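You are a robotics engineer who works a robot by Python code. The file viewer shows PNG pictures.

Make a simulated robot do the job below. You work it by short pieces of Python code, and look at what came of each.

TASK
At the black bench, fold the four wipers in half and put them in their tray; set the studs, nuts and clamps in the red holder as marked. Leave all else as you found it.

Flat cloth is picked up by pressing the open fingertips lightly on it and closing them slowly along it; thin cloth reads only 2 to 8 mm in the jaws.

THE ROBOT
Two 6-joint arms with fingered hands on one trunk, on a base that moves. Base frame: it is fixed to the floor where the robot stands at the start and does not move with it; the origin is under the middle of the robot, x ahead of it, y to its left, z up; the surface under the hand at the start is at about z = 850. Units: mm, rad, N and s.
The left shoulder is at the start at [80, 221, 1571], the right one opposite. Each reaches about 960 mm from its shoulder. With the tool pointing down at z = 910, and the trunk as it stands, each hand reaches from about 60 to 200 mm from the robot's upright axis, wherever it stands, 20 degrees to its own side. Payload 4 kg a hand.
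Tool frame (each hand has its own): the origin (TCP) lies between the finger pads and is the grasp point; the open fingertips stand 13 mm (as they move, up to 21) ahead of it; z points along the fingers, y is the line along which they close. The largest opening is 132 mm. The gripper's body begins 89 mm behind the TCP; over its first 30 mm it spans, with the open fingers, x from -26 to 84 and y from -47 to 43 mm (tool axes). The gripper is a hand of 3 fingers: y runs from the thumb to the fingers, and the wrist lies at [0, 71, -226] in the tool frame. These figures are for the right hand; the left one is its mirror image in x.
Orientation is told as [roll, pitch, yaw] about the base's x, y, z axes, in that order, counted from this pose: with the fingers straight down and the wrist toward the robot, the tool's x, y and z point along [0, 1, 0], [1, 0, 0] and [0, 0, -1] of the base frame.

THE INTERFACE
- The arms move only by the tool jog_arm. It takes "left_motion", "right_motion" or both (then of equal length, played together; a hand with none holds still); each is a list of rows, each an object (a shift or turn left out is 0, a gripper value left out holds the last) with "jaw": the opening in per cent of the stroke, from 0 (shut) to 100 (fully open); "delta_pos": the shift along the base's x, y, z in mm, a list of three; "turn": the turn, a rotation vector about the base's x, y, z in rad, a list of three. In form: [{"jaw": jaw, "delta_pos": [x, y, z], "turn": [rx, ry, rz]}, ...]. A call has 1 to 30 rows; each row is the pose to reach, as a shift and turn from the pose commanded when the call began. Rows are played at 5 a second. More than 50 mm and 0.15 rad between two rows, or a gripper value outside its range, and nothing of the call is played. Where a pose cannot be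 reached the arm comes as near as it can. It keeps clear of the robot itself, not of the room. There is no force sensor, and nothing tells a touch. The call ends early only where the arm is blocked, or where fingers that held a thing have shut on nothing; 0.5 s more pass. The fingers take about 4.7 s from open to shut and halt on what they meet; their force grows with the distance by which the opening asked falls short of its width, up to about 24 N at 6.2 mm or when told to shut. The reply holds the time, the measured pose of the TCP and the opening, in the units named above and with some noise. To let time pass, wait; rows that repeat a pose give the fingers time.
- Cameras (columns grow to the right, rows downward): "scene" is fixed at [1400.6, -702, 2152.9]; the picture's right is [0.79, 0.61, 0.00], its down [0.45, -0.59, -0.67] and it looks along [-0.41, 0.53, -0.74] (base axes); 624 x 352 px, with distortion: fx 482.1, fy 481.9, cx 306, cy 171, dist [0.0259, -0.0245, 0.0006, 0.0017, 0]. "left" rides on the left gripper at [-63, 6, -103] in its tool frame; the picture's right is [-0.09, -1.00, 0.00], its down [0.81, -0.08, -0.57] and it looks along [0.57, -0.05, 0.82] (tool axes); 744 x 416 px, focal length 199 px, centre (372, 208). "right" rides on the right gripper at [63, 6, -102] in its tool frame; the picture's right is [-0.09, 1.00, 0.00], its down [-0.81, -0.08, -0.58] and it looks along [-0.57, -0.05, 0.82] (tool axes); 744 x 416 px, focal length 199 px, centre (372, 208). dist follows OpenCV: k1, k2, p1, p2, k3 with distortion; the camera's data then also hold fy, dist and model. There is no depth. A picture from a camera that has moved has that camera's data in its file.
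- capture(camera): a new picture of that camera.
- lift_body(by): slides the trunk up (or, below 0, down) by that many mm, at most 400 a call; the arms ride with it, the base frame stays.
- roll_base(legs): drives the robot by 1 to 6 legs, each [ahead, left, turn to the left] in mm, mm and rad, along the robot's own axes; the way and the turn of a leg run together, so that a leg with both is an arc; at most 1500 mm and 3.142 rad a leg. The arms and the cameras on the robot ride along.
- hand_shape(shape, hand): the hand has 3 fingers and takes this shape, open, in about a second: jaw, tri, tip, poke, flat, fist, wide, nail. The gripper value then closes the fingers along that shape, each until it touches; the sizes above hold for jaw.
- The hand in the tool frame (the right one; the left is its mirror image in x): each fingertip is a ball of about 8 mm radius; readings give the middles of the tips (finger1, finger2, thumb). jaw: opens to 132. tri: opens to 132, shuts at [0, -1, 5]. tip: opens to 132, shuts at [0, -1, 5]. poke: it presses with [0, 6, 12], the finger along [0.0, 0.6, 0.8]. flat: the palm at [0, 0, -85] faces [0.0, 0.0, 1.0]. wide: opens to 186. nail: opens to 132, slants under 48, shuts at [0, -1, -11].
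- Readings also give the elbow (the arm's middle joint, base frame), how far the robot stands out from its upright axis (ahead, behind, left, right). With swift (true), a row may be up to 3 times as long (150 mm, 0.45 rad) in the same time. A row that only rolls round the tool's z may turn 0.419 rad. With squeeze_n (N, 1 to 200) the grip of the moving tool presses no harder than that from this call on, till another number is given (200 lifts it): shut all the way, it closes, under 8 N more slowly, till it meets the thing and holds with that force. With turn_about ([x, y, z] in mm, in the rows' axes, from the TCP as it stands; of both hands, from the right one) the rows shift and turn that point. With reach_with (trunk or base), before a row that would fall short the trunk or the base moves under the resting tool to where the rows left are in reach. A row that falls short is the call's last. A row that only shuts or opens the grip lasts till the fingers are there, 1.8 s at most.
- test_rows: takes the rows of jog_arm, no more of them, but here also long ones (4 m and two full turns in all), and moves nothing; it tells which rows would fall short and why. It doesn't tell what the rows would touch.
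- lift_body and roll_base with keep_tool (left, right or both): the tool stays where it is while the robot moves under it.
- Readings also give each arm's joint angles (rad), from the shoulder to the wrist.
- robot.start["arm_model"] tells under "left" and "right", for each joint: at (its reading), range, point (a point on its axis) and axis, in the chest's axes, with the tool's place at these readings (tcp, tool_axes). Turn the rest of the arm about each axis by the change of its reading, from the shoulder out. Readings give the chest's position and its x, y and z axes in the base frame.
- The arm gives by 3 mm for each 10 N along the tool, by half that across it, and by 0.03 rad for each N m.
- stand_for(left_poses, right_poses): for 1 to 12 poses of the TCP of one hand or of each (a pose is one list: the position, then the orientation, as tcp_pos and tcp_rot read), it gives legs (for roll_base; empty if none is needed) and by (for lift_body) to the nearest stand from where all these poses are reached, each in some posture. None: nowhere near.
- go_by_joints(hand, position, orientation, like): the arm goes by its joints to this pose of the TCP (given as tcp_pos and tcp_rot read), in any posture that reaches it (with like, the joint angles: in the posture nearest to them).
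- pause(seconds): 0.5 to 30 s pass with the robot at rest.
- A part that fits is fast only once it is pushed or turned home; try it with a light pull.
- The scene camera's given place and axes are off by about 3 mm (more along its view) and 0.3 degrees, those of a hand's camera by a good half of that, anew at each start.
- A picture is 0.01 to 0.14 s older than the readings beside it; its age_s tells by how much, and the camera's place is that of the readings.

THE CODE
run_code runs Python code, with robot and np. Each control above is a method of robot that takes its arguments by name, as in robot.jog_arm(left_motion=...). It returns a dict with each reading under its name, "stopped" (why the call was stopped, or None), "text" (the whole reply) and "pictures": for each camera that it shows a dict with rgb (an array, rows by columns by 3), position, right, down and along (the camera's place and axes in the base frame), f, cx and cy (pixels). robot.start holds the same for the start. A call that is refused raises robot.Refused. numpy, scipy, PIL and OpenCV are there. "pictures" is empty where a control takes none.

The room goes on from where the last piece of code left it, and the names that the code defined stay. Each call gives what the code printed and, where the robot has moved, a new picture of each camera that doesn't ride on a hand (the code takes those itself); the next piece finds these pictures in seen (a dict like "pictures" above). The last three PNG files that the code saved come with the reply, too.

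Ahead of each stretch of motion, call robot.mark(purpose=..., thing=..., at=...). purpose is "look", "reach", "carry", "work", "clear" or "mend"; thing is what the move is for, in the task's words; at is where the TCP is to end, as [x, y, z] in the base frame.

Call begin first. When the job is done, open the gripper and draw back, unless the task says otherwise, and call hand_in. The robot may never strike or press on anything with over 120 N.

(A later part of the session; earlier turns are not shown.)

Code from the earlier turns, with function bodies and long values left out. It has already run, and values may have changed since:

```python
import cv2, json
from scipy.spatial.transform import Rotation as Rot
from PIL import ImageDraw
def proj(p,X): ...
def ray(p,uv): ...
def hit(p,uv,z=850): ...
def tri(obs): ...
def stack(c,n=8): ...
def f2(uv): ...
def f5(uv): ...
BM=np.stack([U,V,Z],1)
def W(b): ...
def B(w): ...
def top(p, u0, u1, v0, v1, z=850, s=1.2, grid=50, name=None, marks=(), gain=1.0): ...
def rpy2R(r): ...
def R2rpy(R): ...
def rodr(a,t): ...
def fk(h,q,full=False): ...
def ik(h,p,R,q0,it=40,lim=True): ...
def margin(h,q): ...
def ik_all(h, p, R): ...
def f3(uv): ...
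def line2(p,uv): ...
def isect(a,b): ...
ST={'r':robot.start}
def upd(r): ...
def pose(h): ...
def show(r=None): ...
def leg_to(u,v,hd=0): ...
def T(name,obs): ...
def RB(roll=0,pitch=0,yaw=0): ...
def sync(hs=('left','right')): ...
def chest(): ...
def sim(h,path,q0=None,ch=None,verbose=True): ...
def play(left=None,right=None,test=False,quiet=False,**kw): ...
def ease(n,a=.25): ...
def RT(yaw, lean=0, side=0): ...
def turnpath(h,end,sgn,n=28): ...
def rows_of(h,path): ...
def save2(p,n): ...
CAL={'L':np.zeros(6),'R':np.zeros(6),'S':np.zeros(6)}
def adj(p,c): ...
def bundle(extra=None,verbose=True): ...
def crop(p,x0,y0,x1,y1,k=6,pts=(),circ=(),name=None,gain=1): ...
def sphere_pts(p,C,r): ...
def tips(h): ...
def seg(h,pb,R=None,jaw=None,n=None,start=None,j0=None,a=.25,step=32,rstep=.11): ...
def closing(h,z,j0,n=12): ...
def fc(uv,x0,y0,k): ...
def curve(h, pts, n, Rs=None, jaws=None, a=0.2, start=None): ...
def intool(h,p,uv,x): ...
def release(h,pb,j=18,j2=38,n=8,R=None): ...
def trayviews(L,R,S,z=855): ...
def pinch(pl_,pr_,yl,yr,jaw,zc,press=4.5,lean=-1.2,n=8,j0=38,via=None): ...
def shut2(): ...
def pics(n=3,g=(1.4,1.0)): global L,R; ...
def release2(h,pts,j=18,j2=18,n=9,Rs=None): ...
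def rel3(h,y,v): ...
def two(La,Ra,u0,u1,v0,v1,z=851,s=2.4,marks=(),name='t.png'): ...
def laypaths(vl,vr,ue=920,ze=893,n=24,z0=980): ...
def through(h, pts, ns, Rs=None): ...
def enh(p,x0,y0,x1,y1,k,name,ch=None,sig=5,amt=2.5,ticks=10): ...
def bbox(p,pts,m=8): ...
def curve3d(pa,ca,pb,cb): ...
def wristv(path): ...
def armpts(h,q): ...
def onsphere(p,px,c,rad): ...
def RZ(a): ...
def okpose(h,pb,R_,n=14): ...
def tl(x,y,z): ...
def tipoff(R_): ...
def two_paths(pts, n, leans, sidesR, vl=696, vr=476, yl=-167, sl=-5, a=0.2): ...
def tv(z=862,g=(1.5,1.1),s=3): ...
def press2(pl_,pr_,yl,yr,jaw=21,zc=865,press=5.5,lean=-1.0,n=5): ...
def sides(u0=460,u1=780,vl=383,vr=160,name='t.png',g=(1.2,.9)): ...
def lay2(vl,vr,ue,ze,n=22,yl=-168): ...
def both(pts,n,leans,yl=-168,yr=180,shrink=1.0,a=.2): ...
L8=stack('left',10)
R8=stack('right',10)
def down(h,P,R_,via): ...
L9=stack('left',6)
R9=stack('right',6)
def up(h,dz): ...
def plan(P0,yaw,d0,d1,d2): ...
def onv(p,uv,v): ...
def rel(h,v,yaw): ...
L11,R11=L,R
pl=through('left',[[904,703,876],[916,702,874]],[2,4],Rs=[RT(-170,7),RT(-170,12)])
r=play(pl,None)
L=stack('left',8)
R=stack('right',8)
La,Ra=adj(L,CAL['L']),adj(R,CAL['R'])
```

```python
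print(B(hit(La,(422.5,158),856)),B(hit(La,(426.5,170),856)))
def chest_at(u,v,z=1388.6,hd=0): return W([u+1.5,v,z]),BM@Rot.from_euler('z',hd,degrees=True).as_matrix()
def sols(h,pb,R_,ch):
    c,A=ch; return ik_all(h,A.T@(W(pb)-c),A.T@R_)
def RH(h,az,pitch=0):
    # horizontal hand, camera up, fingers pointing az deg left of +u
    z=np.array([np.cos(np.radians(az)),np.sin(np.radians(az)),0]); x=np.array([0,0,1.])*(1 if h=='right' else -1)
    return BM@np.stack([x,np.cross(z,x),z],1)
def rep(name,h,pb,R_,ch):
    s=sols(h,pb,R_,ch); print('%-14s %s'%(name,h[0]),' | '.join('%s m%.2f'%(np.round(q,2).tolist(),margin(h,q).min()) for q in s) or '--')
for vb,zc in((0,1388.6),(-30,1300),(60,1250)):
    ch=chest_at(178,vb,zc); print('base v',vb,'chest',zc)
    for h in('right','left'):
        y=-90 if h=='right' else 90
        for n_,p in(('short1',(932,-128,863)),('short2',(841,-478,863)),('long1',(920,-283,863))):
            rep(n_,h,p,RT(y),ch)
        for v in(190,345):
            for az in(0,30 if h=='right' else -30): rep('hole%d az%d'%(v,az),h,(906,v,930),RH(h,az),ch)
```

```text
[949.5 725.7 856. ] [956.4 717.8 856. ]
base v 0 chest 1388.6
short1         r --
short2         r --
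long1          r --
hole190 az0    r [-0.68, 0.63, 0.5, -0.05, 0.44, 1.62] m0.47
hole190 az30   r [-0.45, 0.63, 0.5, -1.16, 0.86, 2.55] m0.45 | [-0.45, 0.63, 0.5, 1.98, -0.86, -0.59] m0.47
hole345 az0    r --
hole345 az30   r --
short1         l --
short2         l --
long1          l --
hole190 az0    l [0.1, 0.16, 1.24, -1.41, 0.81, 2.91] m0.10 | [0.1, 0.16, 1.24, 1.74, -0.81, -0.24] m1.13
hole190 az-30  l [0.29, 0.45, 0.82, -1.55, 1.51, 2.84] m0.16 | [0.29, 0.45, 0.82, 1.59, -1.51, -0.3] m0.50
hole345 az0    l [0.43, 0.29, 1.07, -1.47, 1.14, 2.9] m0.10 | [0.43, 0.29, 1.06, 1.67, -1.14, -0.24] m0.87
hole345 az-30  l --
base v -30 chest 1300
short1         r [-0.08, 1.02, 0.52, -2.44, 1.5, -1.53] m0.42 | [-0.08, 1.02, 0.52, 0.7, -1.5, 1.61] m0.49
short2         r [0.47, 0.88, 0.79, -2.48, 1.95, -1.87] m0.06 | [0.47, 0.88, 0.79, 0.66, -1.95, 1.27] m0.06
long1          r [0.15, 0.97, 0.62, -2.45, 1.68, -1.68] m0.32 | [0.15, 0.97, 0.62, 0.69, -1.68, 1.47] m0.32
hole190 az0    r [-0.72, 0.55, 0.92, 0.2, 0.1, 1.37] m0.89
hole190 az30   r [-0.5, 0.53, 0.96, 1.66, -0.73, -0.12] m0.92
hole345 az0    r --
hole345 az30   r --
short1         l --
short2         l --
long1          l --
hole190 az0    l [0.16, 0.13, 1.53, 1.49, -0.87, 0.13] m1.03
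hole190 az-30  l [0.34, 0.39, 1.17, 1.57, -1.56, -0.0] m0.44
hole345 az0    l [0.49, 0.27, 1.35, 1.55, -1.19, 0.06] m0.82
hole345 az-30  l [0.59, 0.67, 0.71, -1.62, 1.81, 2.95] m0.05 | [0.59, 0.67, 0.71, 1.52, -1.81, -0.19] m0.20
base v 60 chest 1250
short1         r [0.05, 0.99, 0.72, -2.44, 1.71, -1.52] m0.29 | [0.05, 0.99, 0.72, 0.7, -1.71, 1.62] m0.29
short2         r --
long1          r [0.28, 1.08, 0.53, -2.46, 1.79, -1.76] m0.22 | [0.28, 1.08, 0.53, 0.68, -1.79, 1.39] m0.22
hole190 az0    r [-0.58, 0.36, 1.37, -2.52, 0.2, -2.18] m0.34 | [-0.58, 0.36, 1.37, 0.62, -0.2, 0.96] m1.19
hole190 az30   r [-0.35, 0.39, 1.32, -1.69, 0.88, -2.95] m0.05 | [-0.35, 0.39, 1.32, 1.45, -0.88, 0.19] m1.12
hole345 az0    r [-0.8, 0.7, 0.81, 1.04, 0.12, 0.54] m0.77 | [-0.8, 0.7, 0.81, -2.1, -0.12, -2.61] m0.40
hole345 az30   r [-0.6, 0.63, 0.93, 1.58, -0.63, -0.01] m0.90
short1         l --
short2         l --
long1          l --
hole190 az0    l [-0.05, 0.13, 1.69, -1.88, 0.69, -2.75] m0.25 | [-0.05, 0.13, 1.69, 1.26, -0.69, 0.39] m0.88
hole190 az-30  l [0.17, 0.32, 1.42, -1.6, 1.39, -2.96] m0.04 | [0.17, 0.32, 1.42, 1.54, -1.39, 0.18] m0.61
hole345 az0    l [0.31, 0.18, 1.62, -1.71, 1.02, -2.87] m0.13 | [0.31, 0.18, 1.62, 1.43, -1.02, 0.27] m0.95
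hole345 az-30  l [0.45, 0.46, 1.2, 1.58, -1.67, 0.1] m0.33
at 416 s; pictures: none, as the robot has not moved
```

```python
def best(h,pb,Rs,ch):
    o=[(min(margin(h,q).min(),.6),i,q) for i,R_ in enumerate(Rs) for q in sols(h,pb,R_,ch)]
    return max(o,key=lambda x:x[0]) if o else (-1,-1,None)
req={'short1':((932,-128,863),[RT(-100)]),'short2':((841,-478,863),[RT(-90)]),'short2b':((817,-478,863),[RT(90)]),'long1':((920,-283,863),[RT(-90)]),
 'drag':((1005,-290,868),[RT(90,15)]),'long2':((945,-260,863),[RT(-160)]),
 'h190':((906,190,925),[RH('right',a) for a in(15,30)]),'h345':((906,345,925),[RH('right',a) for a in(15,30,45)]),'h345up':((906,345,985),[RH('right',a) for a in(15,30,45)]),
 'nutA':((943,-378,863),[RT(y) for y in(-90,-150,150,90)]),'nutB':((855,-420,863),[RT(y) for y in(-90,-150,150,90)]),'nutC':((978,190,863),[RT(y) for y in(90,120)]),
 'peg345':((832,345,900),[RT(y) for y in(90,120)]),'peg345b':((832,345,900),[RT(y) for y in(180,)]),'peg191':((832,191,900),[RT(y) for y in(90,120)]),
 'cl1':((936,-70,863),[RT(100)]),'cl2':((882,-218,863),[RT(114)]),'tab':((903,85,875),[RT(180)]),'tab2':((825,85,875),[RT(180)])}
import itertools,time
print(list(req))
t0=time.time()
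for u,v,z in itertools.product((220,270),(-20,50,120),(1310,1388)):
    ch=chest_at(u,v,z); print(u,v,z,' '.join('%5.2f'%best('right',p,Rs,ch)[0] for p,Rs in req.values()))
print(time.time()-t0)
```

```text
['short1', 'short2', 'short2b', 'long1', 'drag', 'long2', 'h190', 'h345', 'h345up', 'nutA', 'nutB', 'nutC', 'peg345', 'peg345b', 'peg191', 'cl1', 'cl2', 'tab', 'tab2']
220 -20 1310  0.44 -1.00  0.34  0.20  0.54  0.29  0.60 -1.00  0.60  0.60  0.51 -1.00 -1.00 -1.00 -1.00  0.32  0.34  0.44  0.45
220 -20 1388  0.60  0.15  0.50  0.39  0.37  0.36  0.60 -1.00 -1.00  0.60  0.60 -1.00 -1.00 -1.00 -1.00 -1.00  0.50  0.54  0.53
220 50 1310  0.37  0.02  0.44  0.17  0.60  0.41  0.60  0.60  0.60  0.60  0.50 -1.00 -1.00  0.30  0.18  0.30  0.40  0.31  0.33
220 50 1388  0.55 -1.00  0.60  0.41  0.33  0.50  0.60 -1.00  0.60  0.60  0.60 -1.00 -1.00 -1.00  0.37  0.41  0.57  0.38  0.40
220 120 1310  0.32 -1.00  0.56  0.20  0.60  0.53  0.60  0.60  0.60  0.60  0.52 -1.00 -1.00  0.60  0.13  0.32  0.47  0.19  0.21
220 120 1388  0.50 -1.00  0.60 -1.00 -1.00  0.60  0.60  0.60  0.60  0.05  0.60 -1.00 -1.00  0.60  0.29  0.52  0.60  0.24  0.26
270 -20 1310  0.35 -1.00  0.30  0.09  0.42  0.27  0.60  0.60  0.60  0.59  0.43 -1.00 -1.00 -1.00  0.14  0.15  0.26  0.44  0.47
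270 -20 1388  0.52  0.02  0.47  0.25  0.59  0.33  0.60 -1.00  0.60  0.60  0.60 -1.00 -1.00 -1.00  0.34  0.33  0.43  0.53  0.56
270 50 1310  0.27 -1.00  0.40  0.04  0.50  0.39  0.60  0.60  0.60  0.58  0.41 -1.00 -1.00  0.60  0.06  0.17  0.33  0.32  0.35
270 50 1388  0.44  0.06  0.57  0.21  0.60  0.47  0.60  0.60  0.60  0.60  0.58 -1.00 -1.00  0.47  0.21  0.34  0.50  0.39  0.43
270 120 1310  0.21 -1.00  0.51  0.03  0.58  0.51  0.60  0.60  0.60  0.59  0.45 -1.00  0.17  0.60  0.03  0.21  0.41  0.20  0.23
270 120 1388  0.37 -1.00  0.60  0.22  0.60  0.60  0.60  0.60  0.60  0.60  0.60 -1.00 -1.00  0.60  0.18  0.38  0.58  0.25  0.29
0.5339317321777344
at 416 s; pictures: none, as the robot has not moved
```

```python
pl=curve('left',[[914,702,892],[885,702,950],[800,702,1010]],11,Rs=[RT(-170,12),RT(-168,9),RT(-166,3)],jaws=[3,3,15,45])
sim('left',pl);wristv(pl)
robot.mark(purpose='clear',thing='wipers',at=pl[-1][0].tolist())
r=play(pl,None)
pics(6);tv(872)
```

```text
left err 0.0000 maxstep 0.08 margins [1.8, 1.51, 0.7, 2.65, 0.5, 0.13] end [-0.07, 0.36, 1.87, -0.21, -1.51, -2.88] min|j6| 0.85
wrist v max 690 u max 800
t 418.8 stopped None
  left [ 799.9  703.3 1010.1] rpy [   0.8    3.  -166. ] open 58.1 q [-0.07, 0.35, 1.89, -0.21, -1.52, -2.88]
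  right [ 790.2  496.  1004.9] rpy [  -0.2    3.  -180. ] open 33.7 q [-0.46, 0.44, 1.74, -0.3, -1.48, -2.78]
  base [182.  502.8] hd -0.64 chest [ 182.7  504.1 1388.6]
at 419 s; pictures: scene, l.png, r.png, t.png
```

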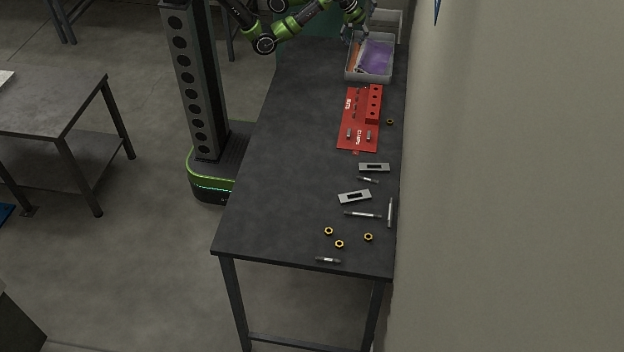

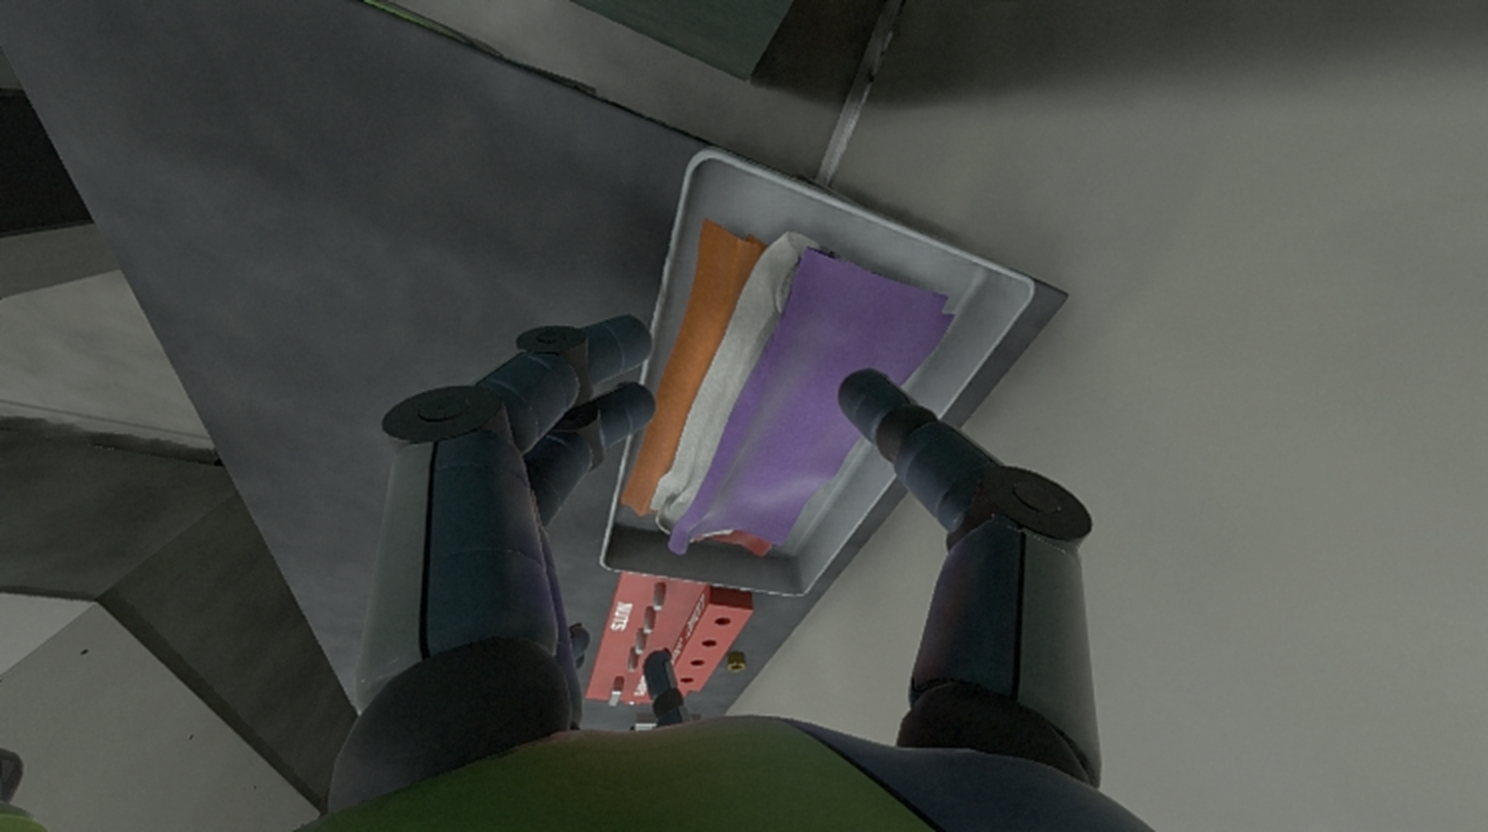

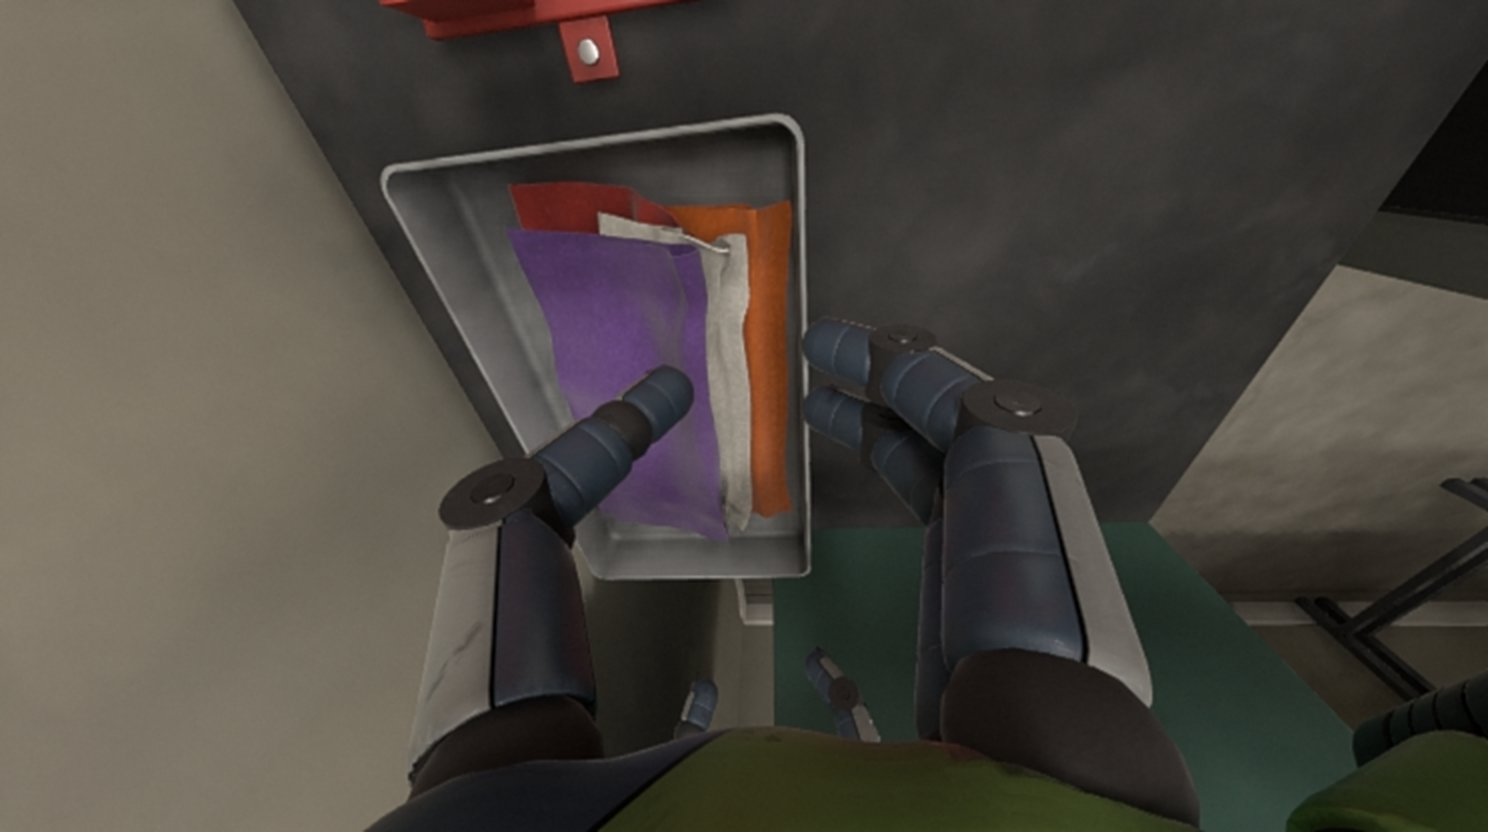

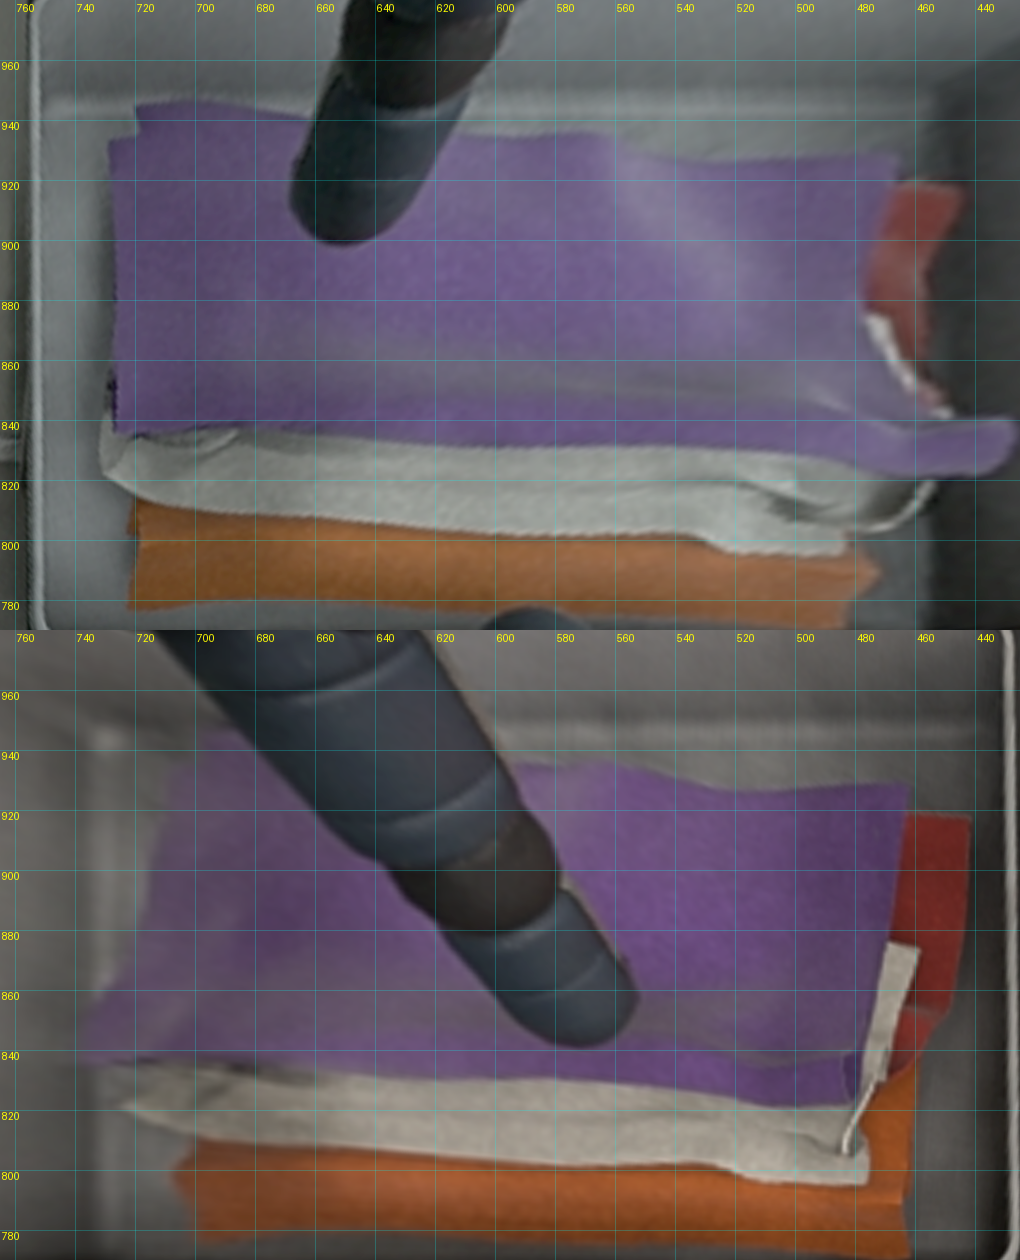

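```python
robot.mark(purpose='reach',thing='long stud',at=W([920,-283,864]).tolist())
r=upd(robot.roll_base(legs=[leg_to(268,75,0)])); sync(); show()
L=stack('left',12);R=stack('right',12);S=stack('scene',12)
L12,R12,S12=L,R,S
crop(L,0,0,744,416,k=2,name='l.png',gain=1.4);crop(R,0,0,744,416,k=2,name='r.png')
```

```text
t 422.0 stopped None
  left [ 882.5  279.3 1010.6] rpy [   0.8    2.9 -165.4] open 58.1 q [-0.07, 0.35, 1.89, -0.21, -1.52, -2.88]
  right [ 875.    72.3 1004.8] rpy [  -0.1    3.  -179.4] open 33.7 q [-0.46, 0.44, 1.74, -0.3, -1.48, -2.78]
  base [261.9  71.4] hd 0.22 chest [ 267.6   73.4 1388.6]
at 422 s; pictures: scene, l.png, r.png
```

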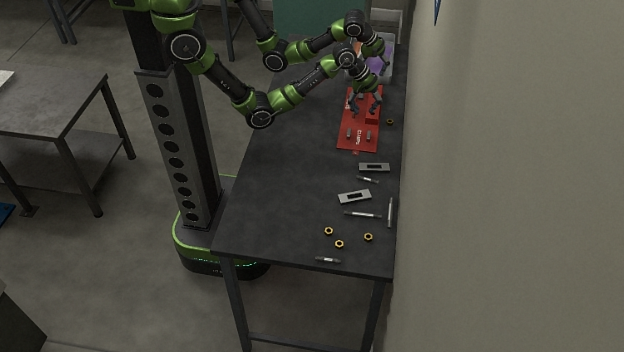

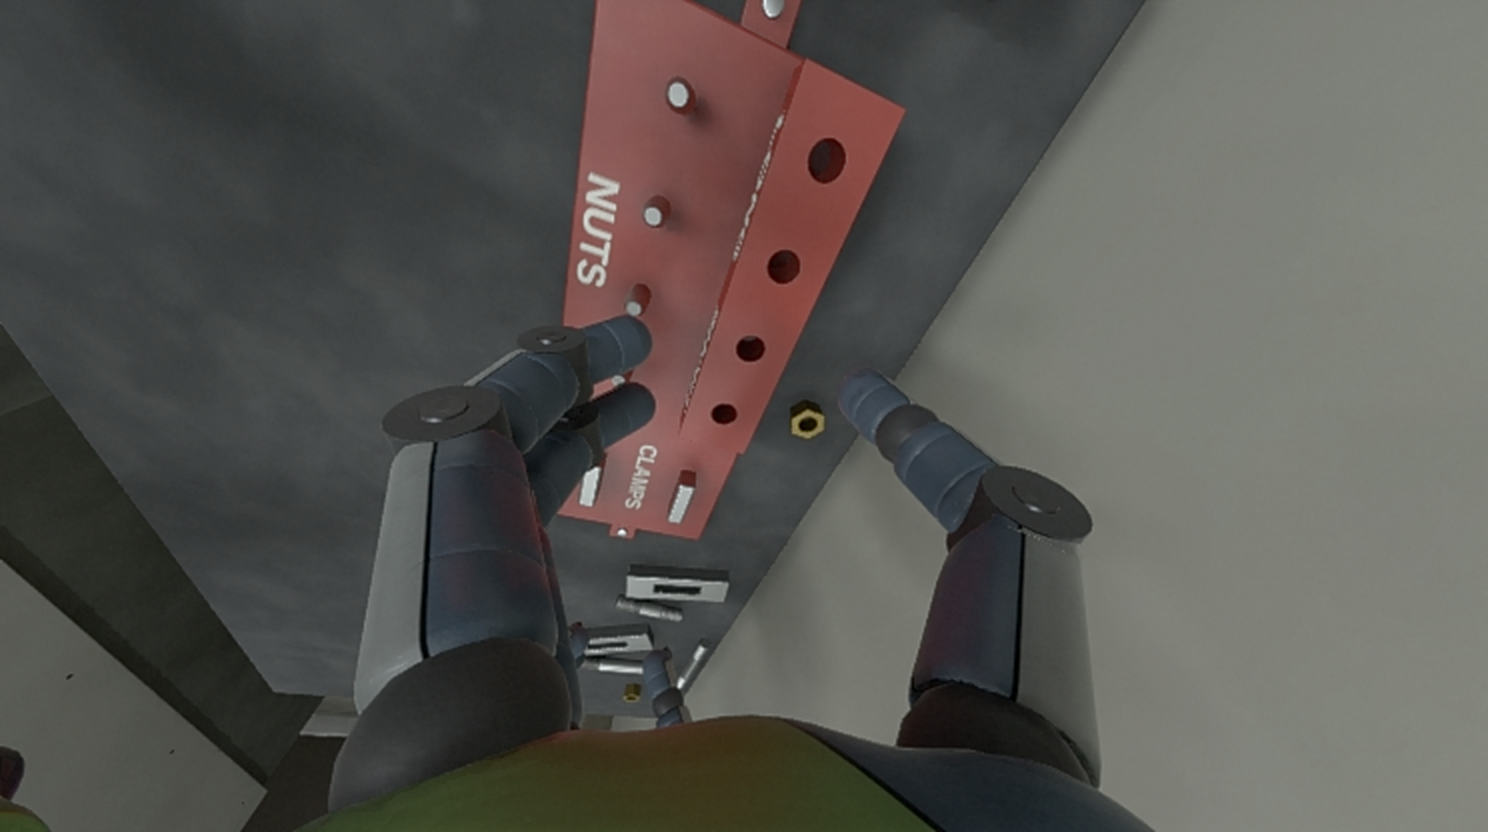

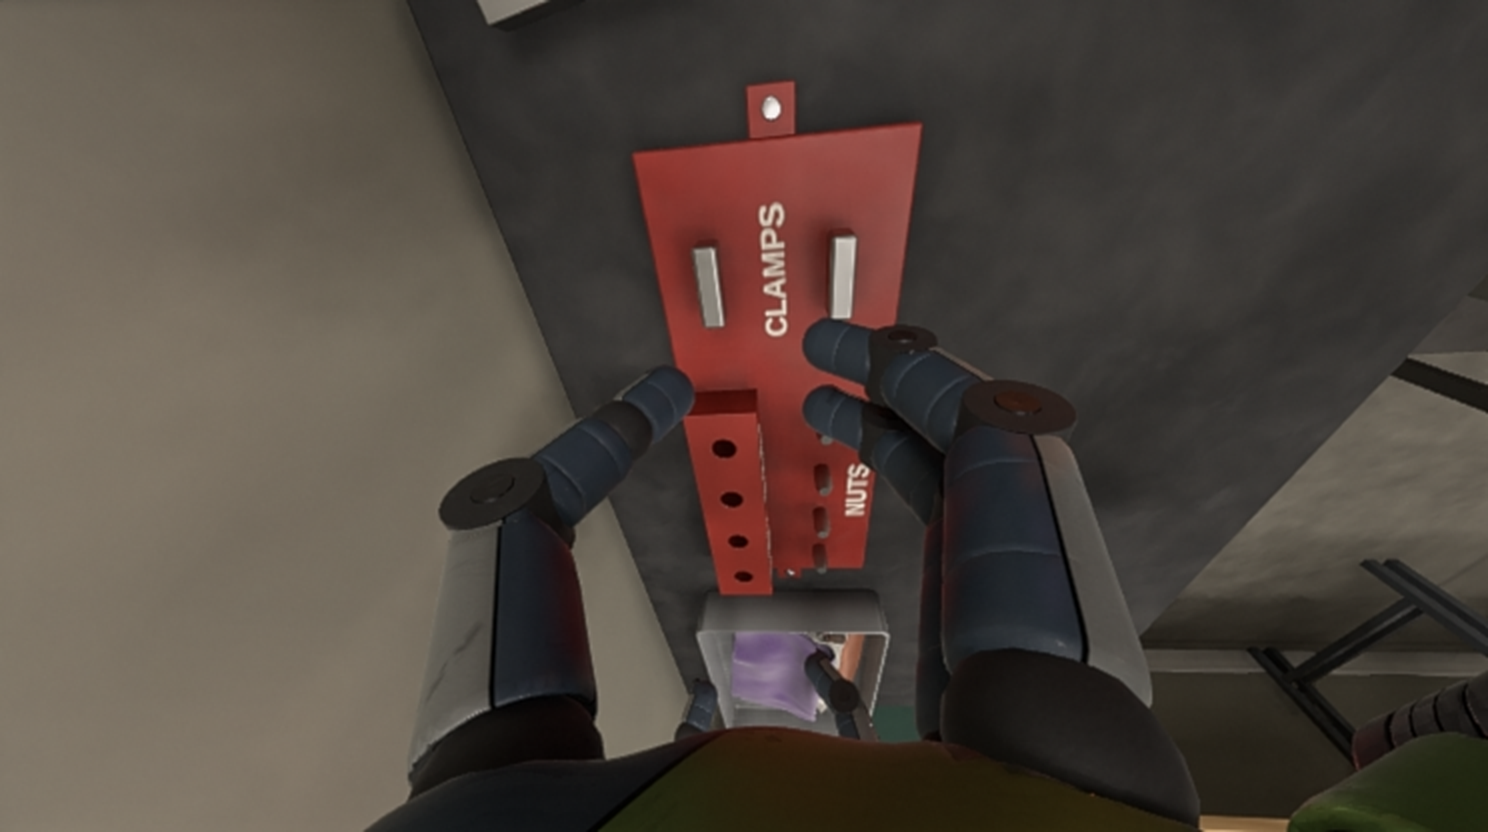

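```python
r0=robot.capture(camera='left'); print([k for k in r0]); 
L=stack('left',16);R=stack('right',16);L12,R12=L,R
print(B(L['position']),B(R['position']))
enh(L,280,25,460,275,5,'l.png',sig=3,amt=1);enh(R,310,35,470,305,5,'r.png',sig=3,amt=1)
```

```text
['stopped', 'text', 'taken', 'pictures']
[ 855.7  338.6 1111.5] [ 864.1    9.  1106.2]
at 422 s; pictures: l.png, r.png
```

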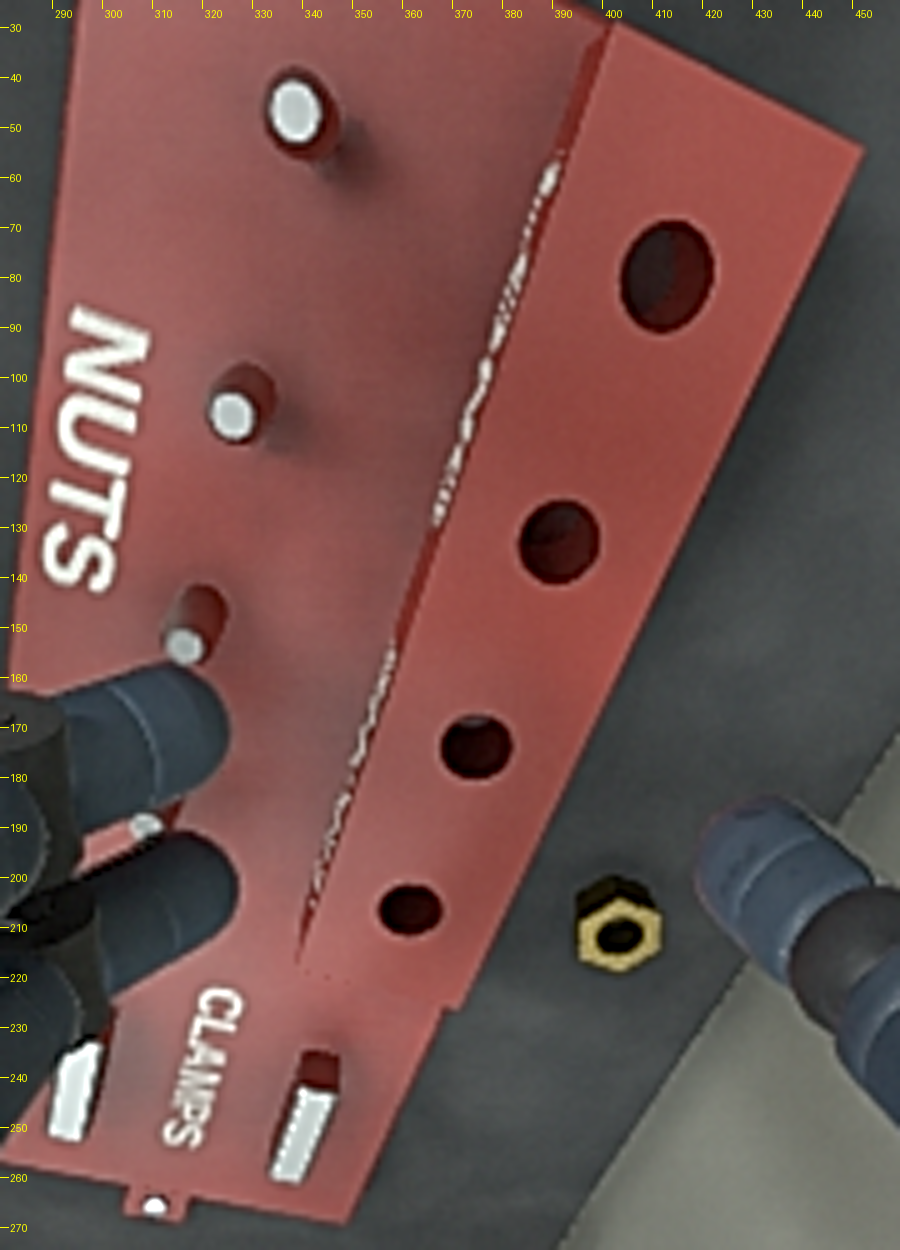

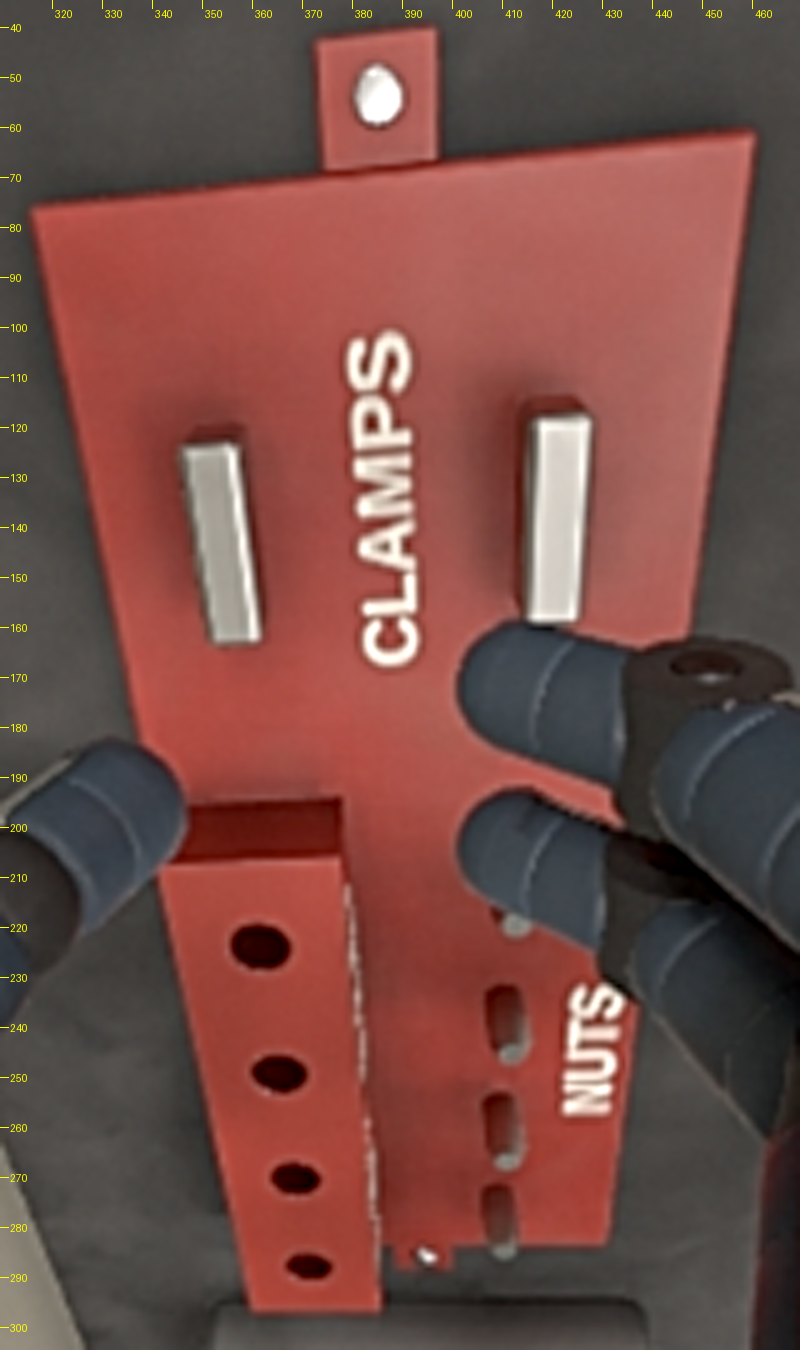

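```python
La,Ra=adj(L12,CAL['L']),adj(R12,CAL['R'])
def blob(p,c,rad,f,k=4):
    x0,y0=int(c[0]-rad),int(c[1]-rad); im=p['rgb'][y0:y0+2*rad+1,x0:x0+2*rad+1].astype(np.float32)
    g=cv2.resize(f(im),None,fx=k,fy=k,interpolation=cv2.INTER_CUBIC)
    lo,hi=np.percentile(g,8),np.percentile(g,97); m=(g>(lo+hi)/2).astype(np.uint8)
    n,lab=cv2.connectedComponents(m); l=lab[int((c[1]-y0+.5)*k),int((c[0]-x0+.5)*k)]
    cs,_=cv2.findContours((lab==l).astype(np.uint8),cv2.RETR_EXTERNAL,cv2.CHAIN_APPROX_NONE); pts=cs[0][:,0,:].astype(float)
    pts=(pts+.5)/k-.5+[x0,y0]; e=cv2.fitEllipse(pts.astype(np.float32)); return np.array(e[0]),pts
def circ(p,pts,z):
    X=np.array([B(hit(p,q,z))[:2] for q in pts[::2]]); A=np.c_[2*X,np.ones(len(X))]; s=np.linalg.lstsq(A,(X**2).sum(1),rcond=None)[0]
    return s[:2],2*np.sqrt(s[2]+s[:2]@s[:2])
dark=lambda im:-im[...,0]; white=lambda im:im[...,1]
for nm,ql,qr in(('h345',(413,80),(371.5,288)),('h293',(391.5,133),(368.6,270)),('h241',(375,174),(365.3,249)),('h190',(361.5,206.5),(361.6,224))):
    cl,pl_=blob(L12,ql,14,dark);cr,pr_=blob(R12,qr,8,dark); X=T(nm,[(La,cl),(Ra,cr)]); print('    ',circ(La,pl_,X[2]),circ(Ra,pr_,X[2]))
for nm,ql,qr in(('p345',(338.8,47),(410.5,285)),('p293',(326,107.5),(411,266.5)),('p241',(316.5,154),(412,245)),('p190',(309,189.5),(413,219.3))):
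    cl,pl_=blob(L12,ql,8 if nm>'p25' else 5,white); X=T(nm,[(La,cl),(Ra,qr)]); print('    ',circ(La,pl_,X[2]))
T('tabF far-left',[(La,(346.5,242.7)),(Ra,(352.5,163.3))]);T('tabF near-left',[(La,(339.3,242)),(Ra,(362,162.7))])
T('tabF far-right',[(La,(339.7,261)),(Ra,(345.5,123.5))]);T('tabF near-right',[(La,(333.7,260.5)),(Ra,(357.5,122.8))])
T('tabN far-right',[(La,(296,253)),(Ra,(416,118))]);T('tabN near-right',[(La,(289,252)),(Ra,(428,117.2))])
T('plate FR',[(La,(349,269.3)),(Ra,(315.8,76))]);T('block FL',[(La,(452.5,54)),(Ra,(359.5,297))]);T('block NL',[(La,(402.3,29)),(Ra,(386,297))]);T('block NR',[(La,(339,218)),(Ra,(378,206))])
print('nutC',B(hit(La,(403.3,211.7),865)))
```

```text
h345 [905.4 344.5 889.4] [[-0.6, -0.2], [-0.3, 0.1]]
     (array([906.1, 344.3]), np.float64(17.755241257846105)) (array([904.9, 344.3]), np.float64(16.045351926739663))
h293 [905.6 292.8 889.6] [[-0.4, -0.1], [-0.2, 0.0]]
     (array([906.1, 292.6]), np.float64(17.60126017636213)) (array([905.2, 292.7]), np.float64(16.08507594181011))
h241 [905.8 240.8 889.4] [[-0.3, -0.1], [-0.3, 0.1]]
     (array([906.3, 240.6]), np.float64(17.22851368136547)) (array([905.4, 240.8]), np.float64(16.4500310641372))
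h190 [906.  188.9 889.2] [[-0.2, -0.1], [-0.2, 0.0]]
     (array([906.4, 188.7]), np.float64(17.201475997245343)) (array([905.7, 189. ]), np.float64(16.77106558337234))
p345 [832.7 344.1 883.7] [[-0.9, -0.4], [-0.4, -0.0]]
     (array([833.5, 344.1]), np.float64(8.149323727013908))
p293 [832.9 292.1 882.6] [[-0.5, -0.2], [-0.3, -0.0]]
     (array([833.4, 292.1]), np.float64(8.216616264197404))
p241 [832.9 240.  882.7] [[-0.5, -0.1], [-0.4, -0.0]]
     (array([833.5, 240. ]), np.float64(8.094832008894347))
p190 [832.2 187.7 883.7] [[0.4, 0.1], [0.4, 0.0]]
     (array([832.1, 187. ]), np.float64(10.482195794909707))
tabF far-left [908.5 102.3 876.4] [[-0.1, -0.0], [-0.1, 0.0]]
tabF near-left [896.5 101.8 877.7] [[-0.1, -0.0], [-0.1, 0.0]]
tabF far-right [909.3  55.7 877.8] [[0.0, 0.0], [0.0, -0.0]]
tabF near-right [897.3  55.7 879. ] [[-0.7, -0.2], [-1.2, 0.2]]
tabN far-right [833.7  55.5 878.3] [[-0.1, -0.0], [-0.1, 0.0]]
tabN near-right [821.9  55.5 879. ] [[-0.4, -0.0], [-0.6, 0.0]]
plate FR [938.2  10.6 856.6] [[-0.2, -0.1], [-0.5, 0.1]]
block FL [930.9 374.3 890.1] [[0.1, 0.0], [0.0, -0.0]]
block NL [879.9 373.6 890.4] [[-1.2, -0.5], [-0.6, 0.1]]
block NR [881.2 159.4 888.5] [[-0.6, -0.2], [-0.7, 0.1]]
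nutC [977.3 183.2 865. ]
at 422 s; pictures: none, as the robot has not moved
```

```python
HOLE={345:(905.7,344.4),293:(905.8,292.7),241:(905.9,240.8),190:(906.0,188.9)}
PEG={345:(833.1,344.1),293:(833.1,292.1),241:(833.1,240.1),190:(833.1,188.1)}
TAB={'far':(902.9,78.9),'near':(827.8,78.7)}
def camtool(h,p):
    # pose of the tool that belongs to picture p (from the nominal mount)
    A=np.stack([p['right'],p['down'],p['along']],1); Rt=A@CM[h][1].T; u_,s_,vt=np.linalg.svd(Rt); Rt=u_@vt
    return p['position']-Rt@CM[h][0],Rt
CM={}
for h,p in(('left',L11),('right',R11)): pass
def balls(p,h,x0,y0,x1,y1,k,name,raw=None):
    t,Rt=pose(h) if raw is None else raw; I=enh(p,x0,y0,x1,y1,k,None,sig=3,amt=1); d=ImageDraw.Draw(I)
    for c in ST['r'][h+'_fingertips']:
        c=t+Rt@np.array(c); e=c-p['position']; D=np.linalg.norm(e); e/=D; a=np.cross(e,[0,0,1.]);a/=np.linalg.norm(a);b=np.cross(e,a)
        for th in np.linspace(0,2*np.pi,48):
            q=proj(p,c+8*(a*np.cos(th)+b*np.sin(th))); x,y=(q[0]-x0+.5)*k,(q[1]-y0+.5)*k; d.ellipse([x-1,y-1,x+1,y+1],fill=(0,255,0))
    I.save(name)
for h,p in(('left',L12),('right',R12)):
    t,Rt=pose(h); print(h,Rt.T@(p['position']-t),(Rt.T@np.stack([p['right'],p['down'],p['along']],1)).T.round(4).tolist())
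for h in('left','right'):
    p=robot.start['pictures'][h]; t=np.array(robot.start[h+'_tcp_pos']);Rt=rpy2R(robot.start[h+'_tcp_rot'])
    print(h,Rt.T@(p['position']-t),(Rt.T@np.stack([p['right'],p['down'],p['along']],1)).T.round(4).tolist())
```

```text
left [ -62.7    5.9 -102.2] [[-0.0948, -0.9955, -0.0007], [0.8145, -0.077, -0.5751], [0.5724, -0.055, 0.8182]]
right [  62.9    6.2 -102. ] [[-0.0909, 0.9959, 0.0003], [-0.815, -0.0742, -0.5747], [-0.5723, -0.0524, 0.8184]]
left [ -63.     5.8 -102.2] [[-0.0928, -0.9957, 0.0014], [0.8149, -0.0768, -0.5745], [0.5722, -0.0522, 0.8186]]
right [  62.8    5.6 -101.9] [[-0.0923, 0.9958, -0.0], [-0.8142, -0.0754, -0.5757], [-0.5731, -0.0531, 0.8176]]
at 422 s; pictures: none, as the robot has not moved
```

```python
def ortho(A): u_,s_,vt=np.linalg.svd(A); return u_@vt
CM={'left':(np.array([-62.9,5.8,-102.1]),ortho(np.array([[-0.0928,-0.9957,0.0005],[0.8145,-0.076,-0.575],[0.5725,-0.053,0.8182]]).T)),
    'right':(np.array([62.9,5.8,-102.]),ortho(np.array([[-0.0920,0.9958,0.0],[-0.8145,-0.0752,-0.5752],[-0.5726,-0.053,0.8181]]).T))}
balls(Ra,'right',310,150,450,240,8,'r.png',raw=camtool('right',R12));balls(La,'left',290,150,450,240,7,'l.png',raw=camtool('left',L12))
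print(ST['r']['right_fingertips'],ST['r']['left_fingertips'])
R8a=adj(R8,CAL['R']);top(R8a,780,1040,-450,-170,z=856,s=4,grid=20,name='t.png')
```

```text
[[11.9, 25.2, 5.0], [-12.4, 24.3, 5.2], [-0.3, -26.3, 3.9]] [[-12.0, 37.3, 5.1], [11.9, 36.8, 5.4], [0.2, -38.0, 4.1]]
at 422 s; pictures: r.png, l.png, t.png
```

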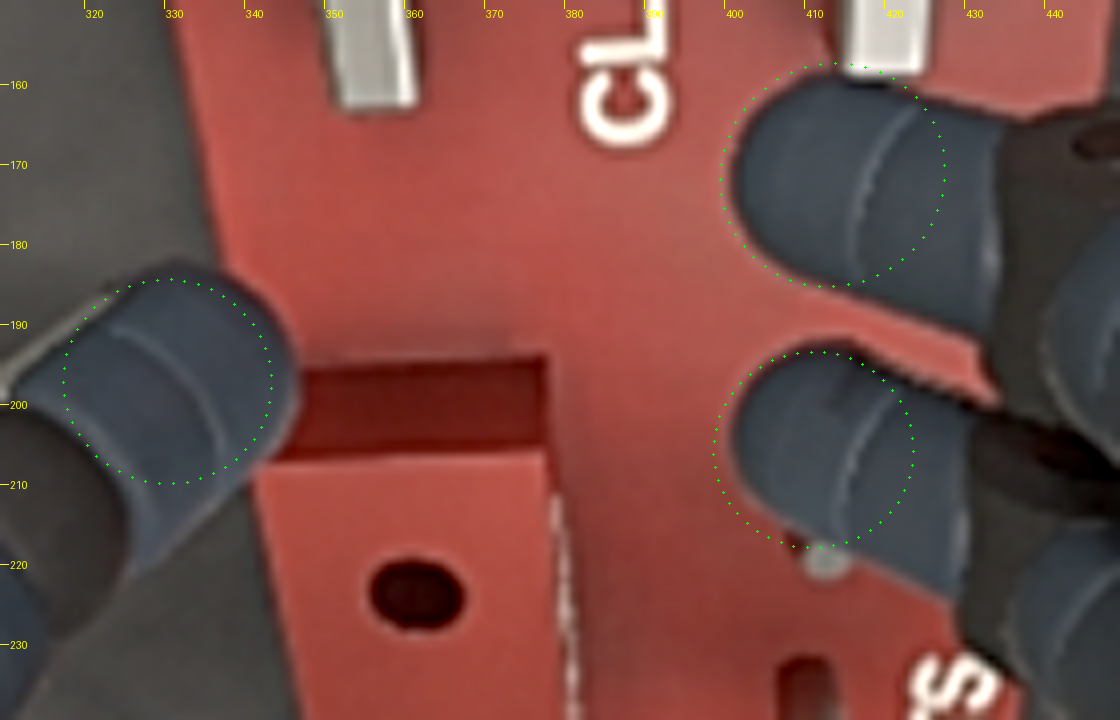

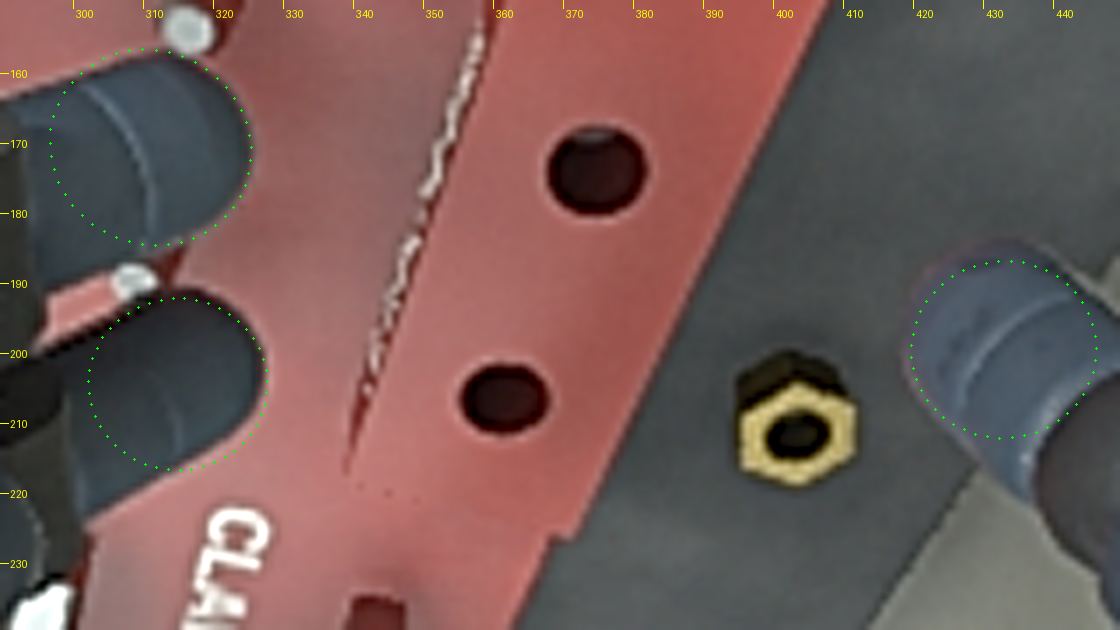

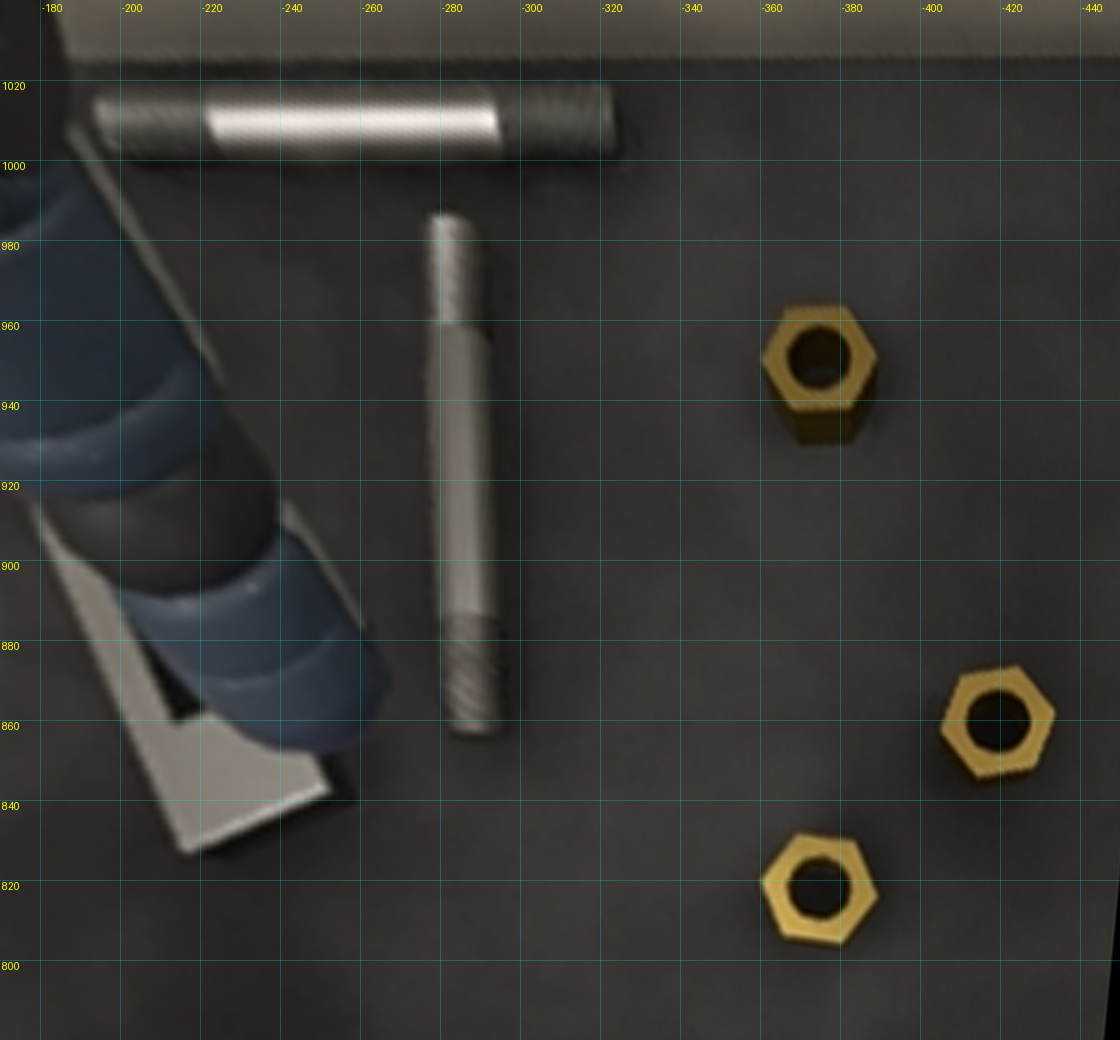

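```python
CAL['R']=np.array([-1.0,0,-0.1,2.,-3.7,0.7])
R8a,L8a,R9a,L9a=adj(R8,CAL['R']),adj(L8,CAL['L']),adj(R9,CAL['R']),adj(L9,CAL['L'])
enh(R8,195,145,340,240,8,'r.png',sig=3,amt=1);enh(R9,0,125,90,195,10,'l.png',sig=3,amt=1);enh(L9,560,280,700,355,8,'s.png',sig=3,amt=1)
```

```text
at 422 s; pictures: r.png, l.png, s.png
```

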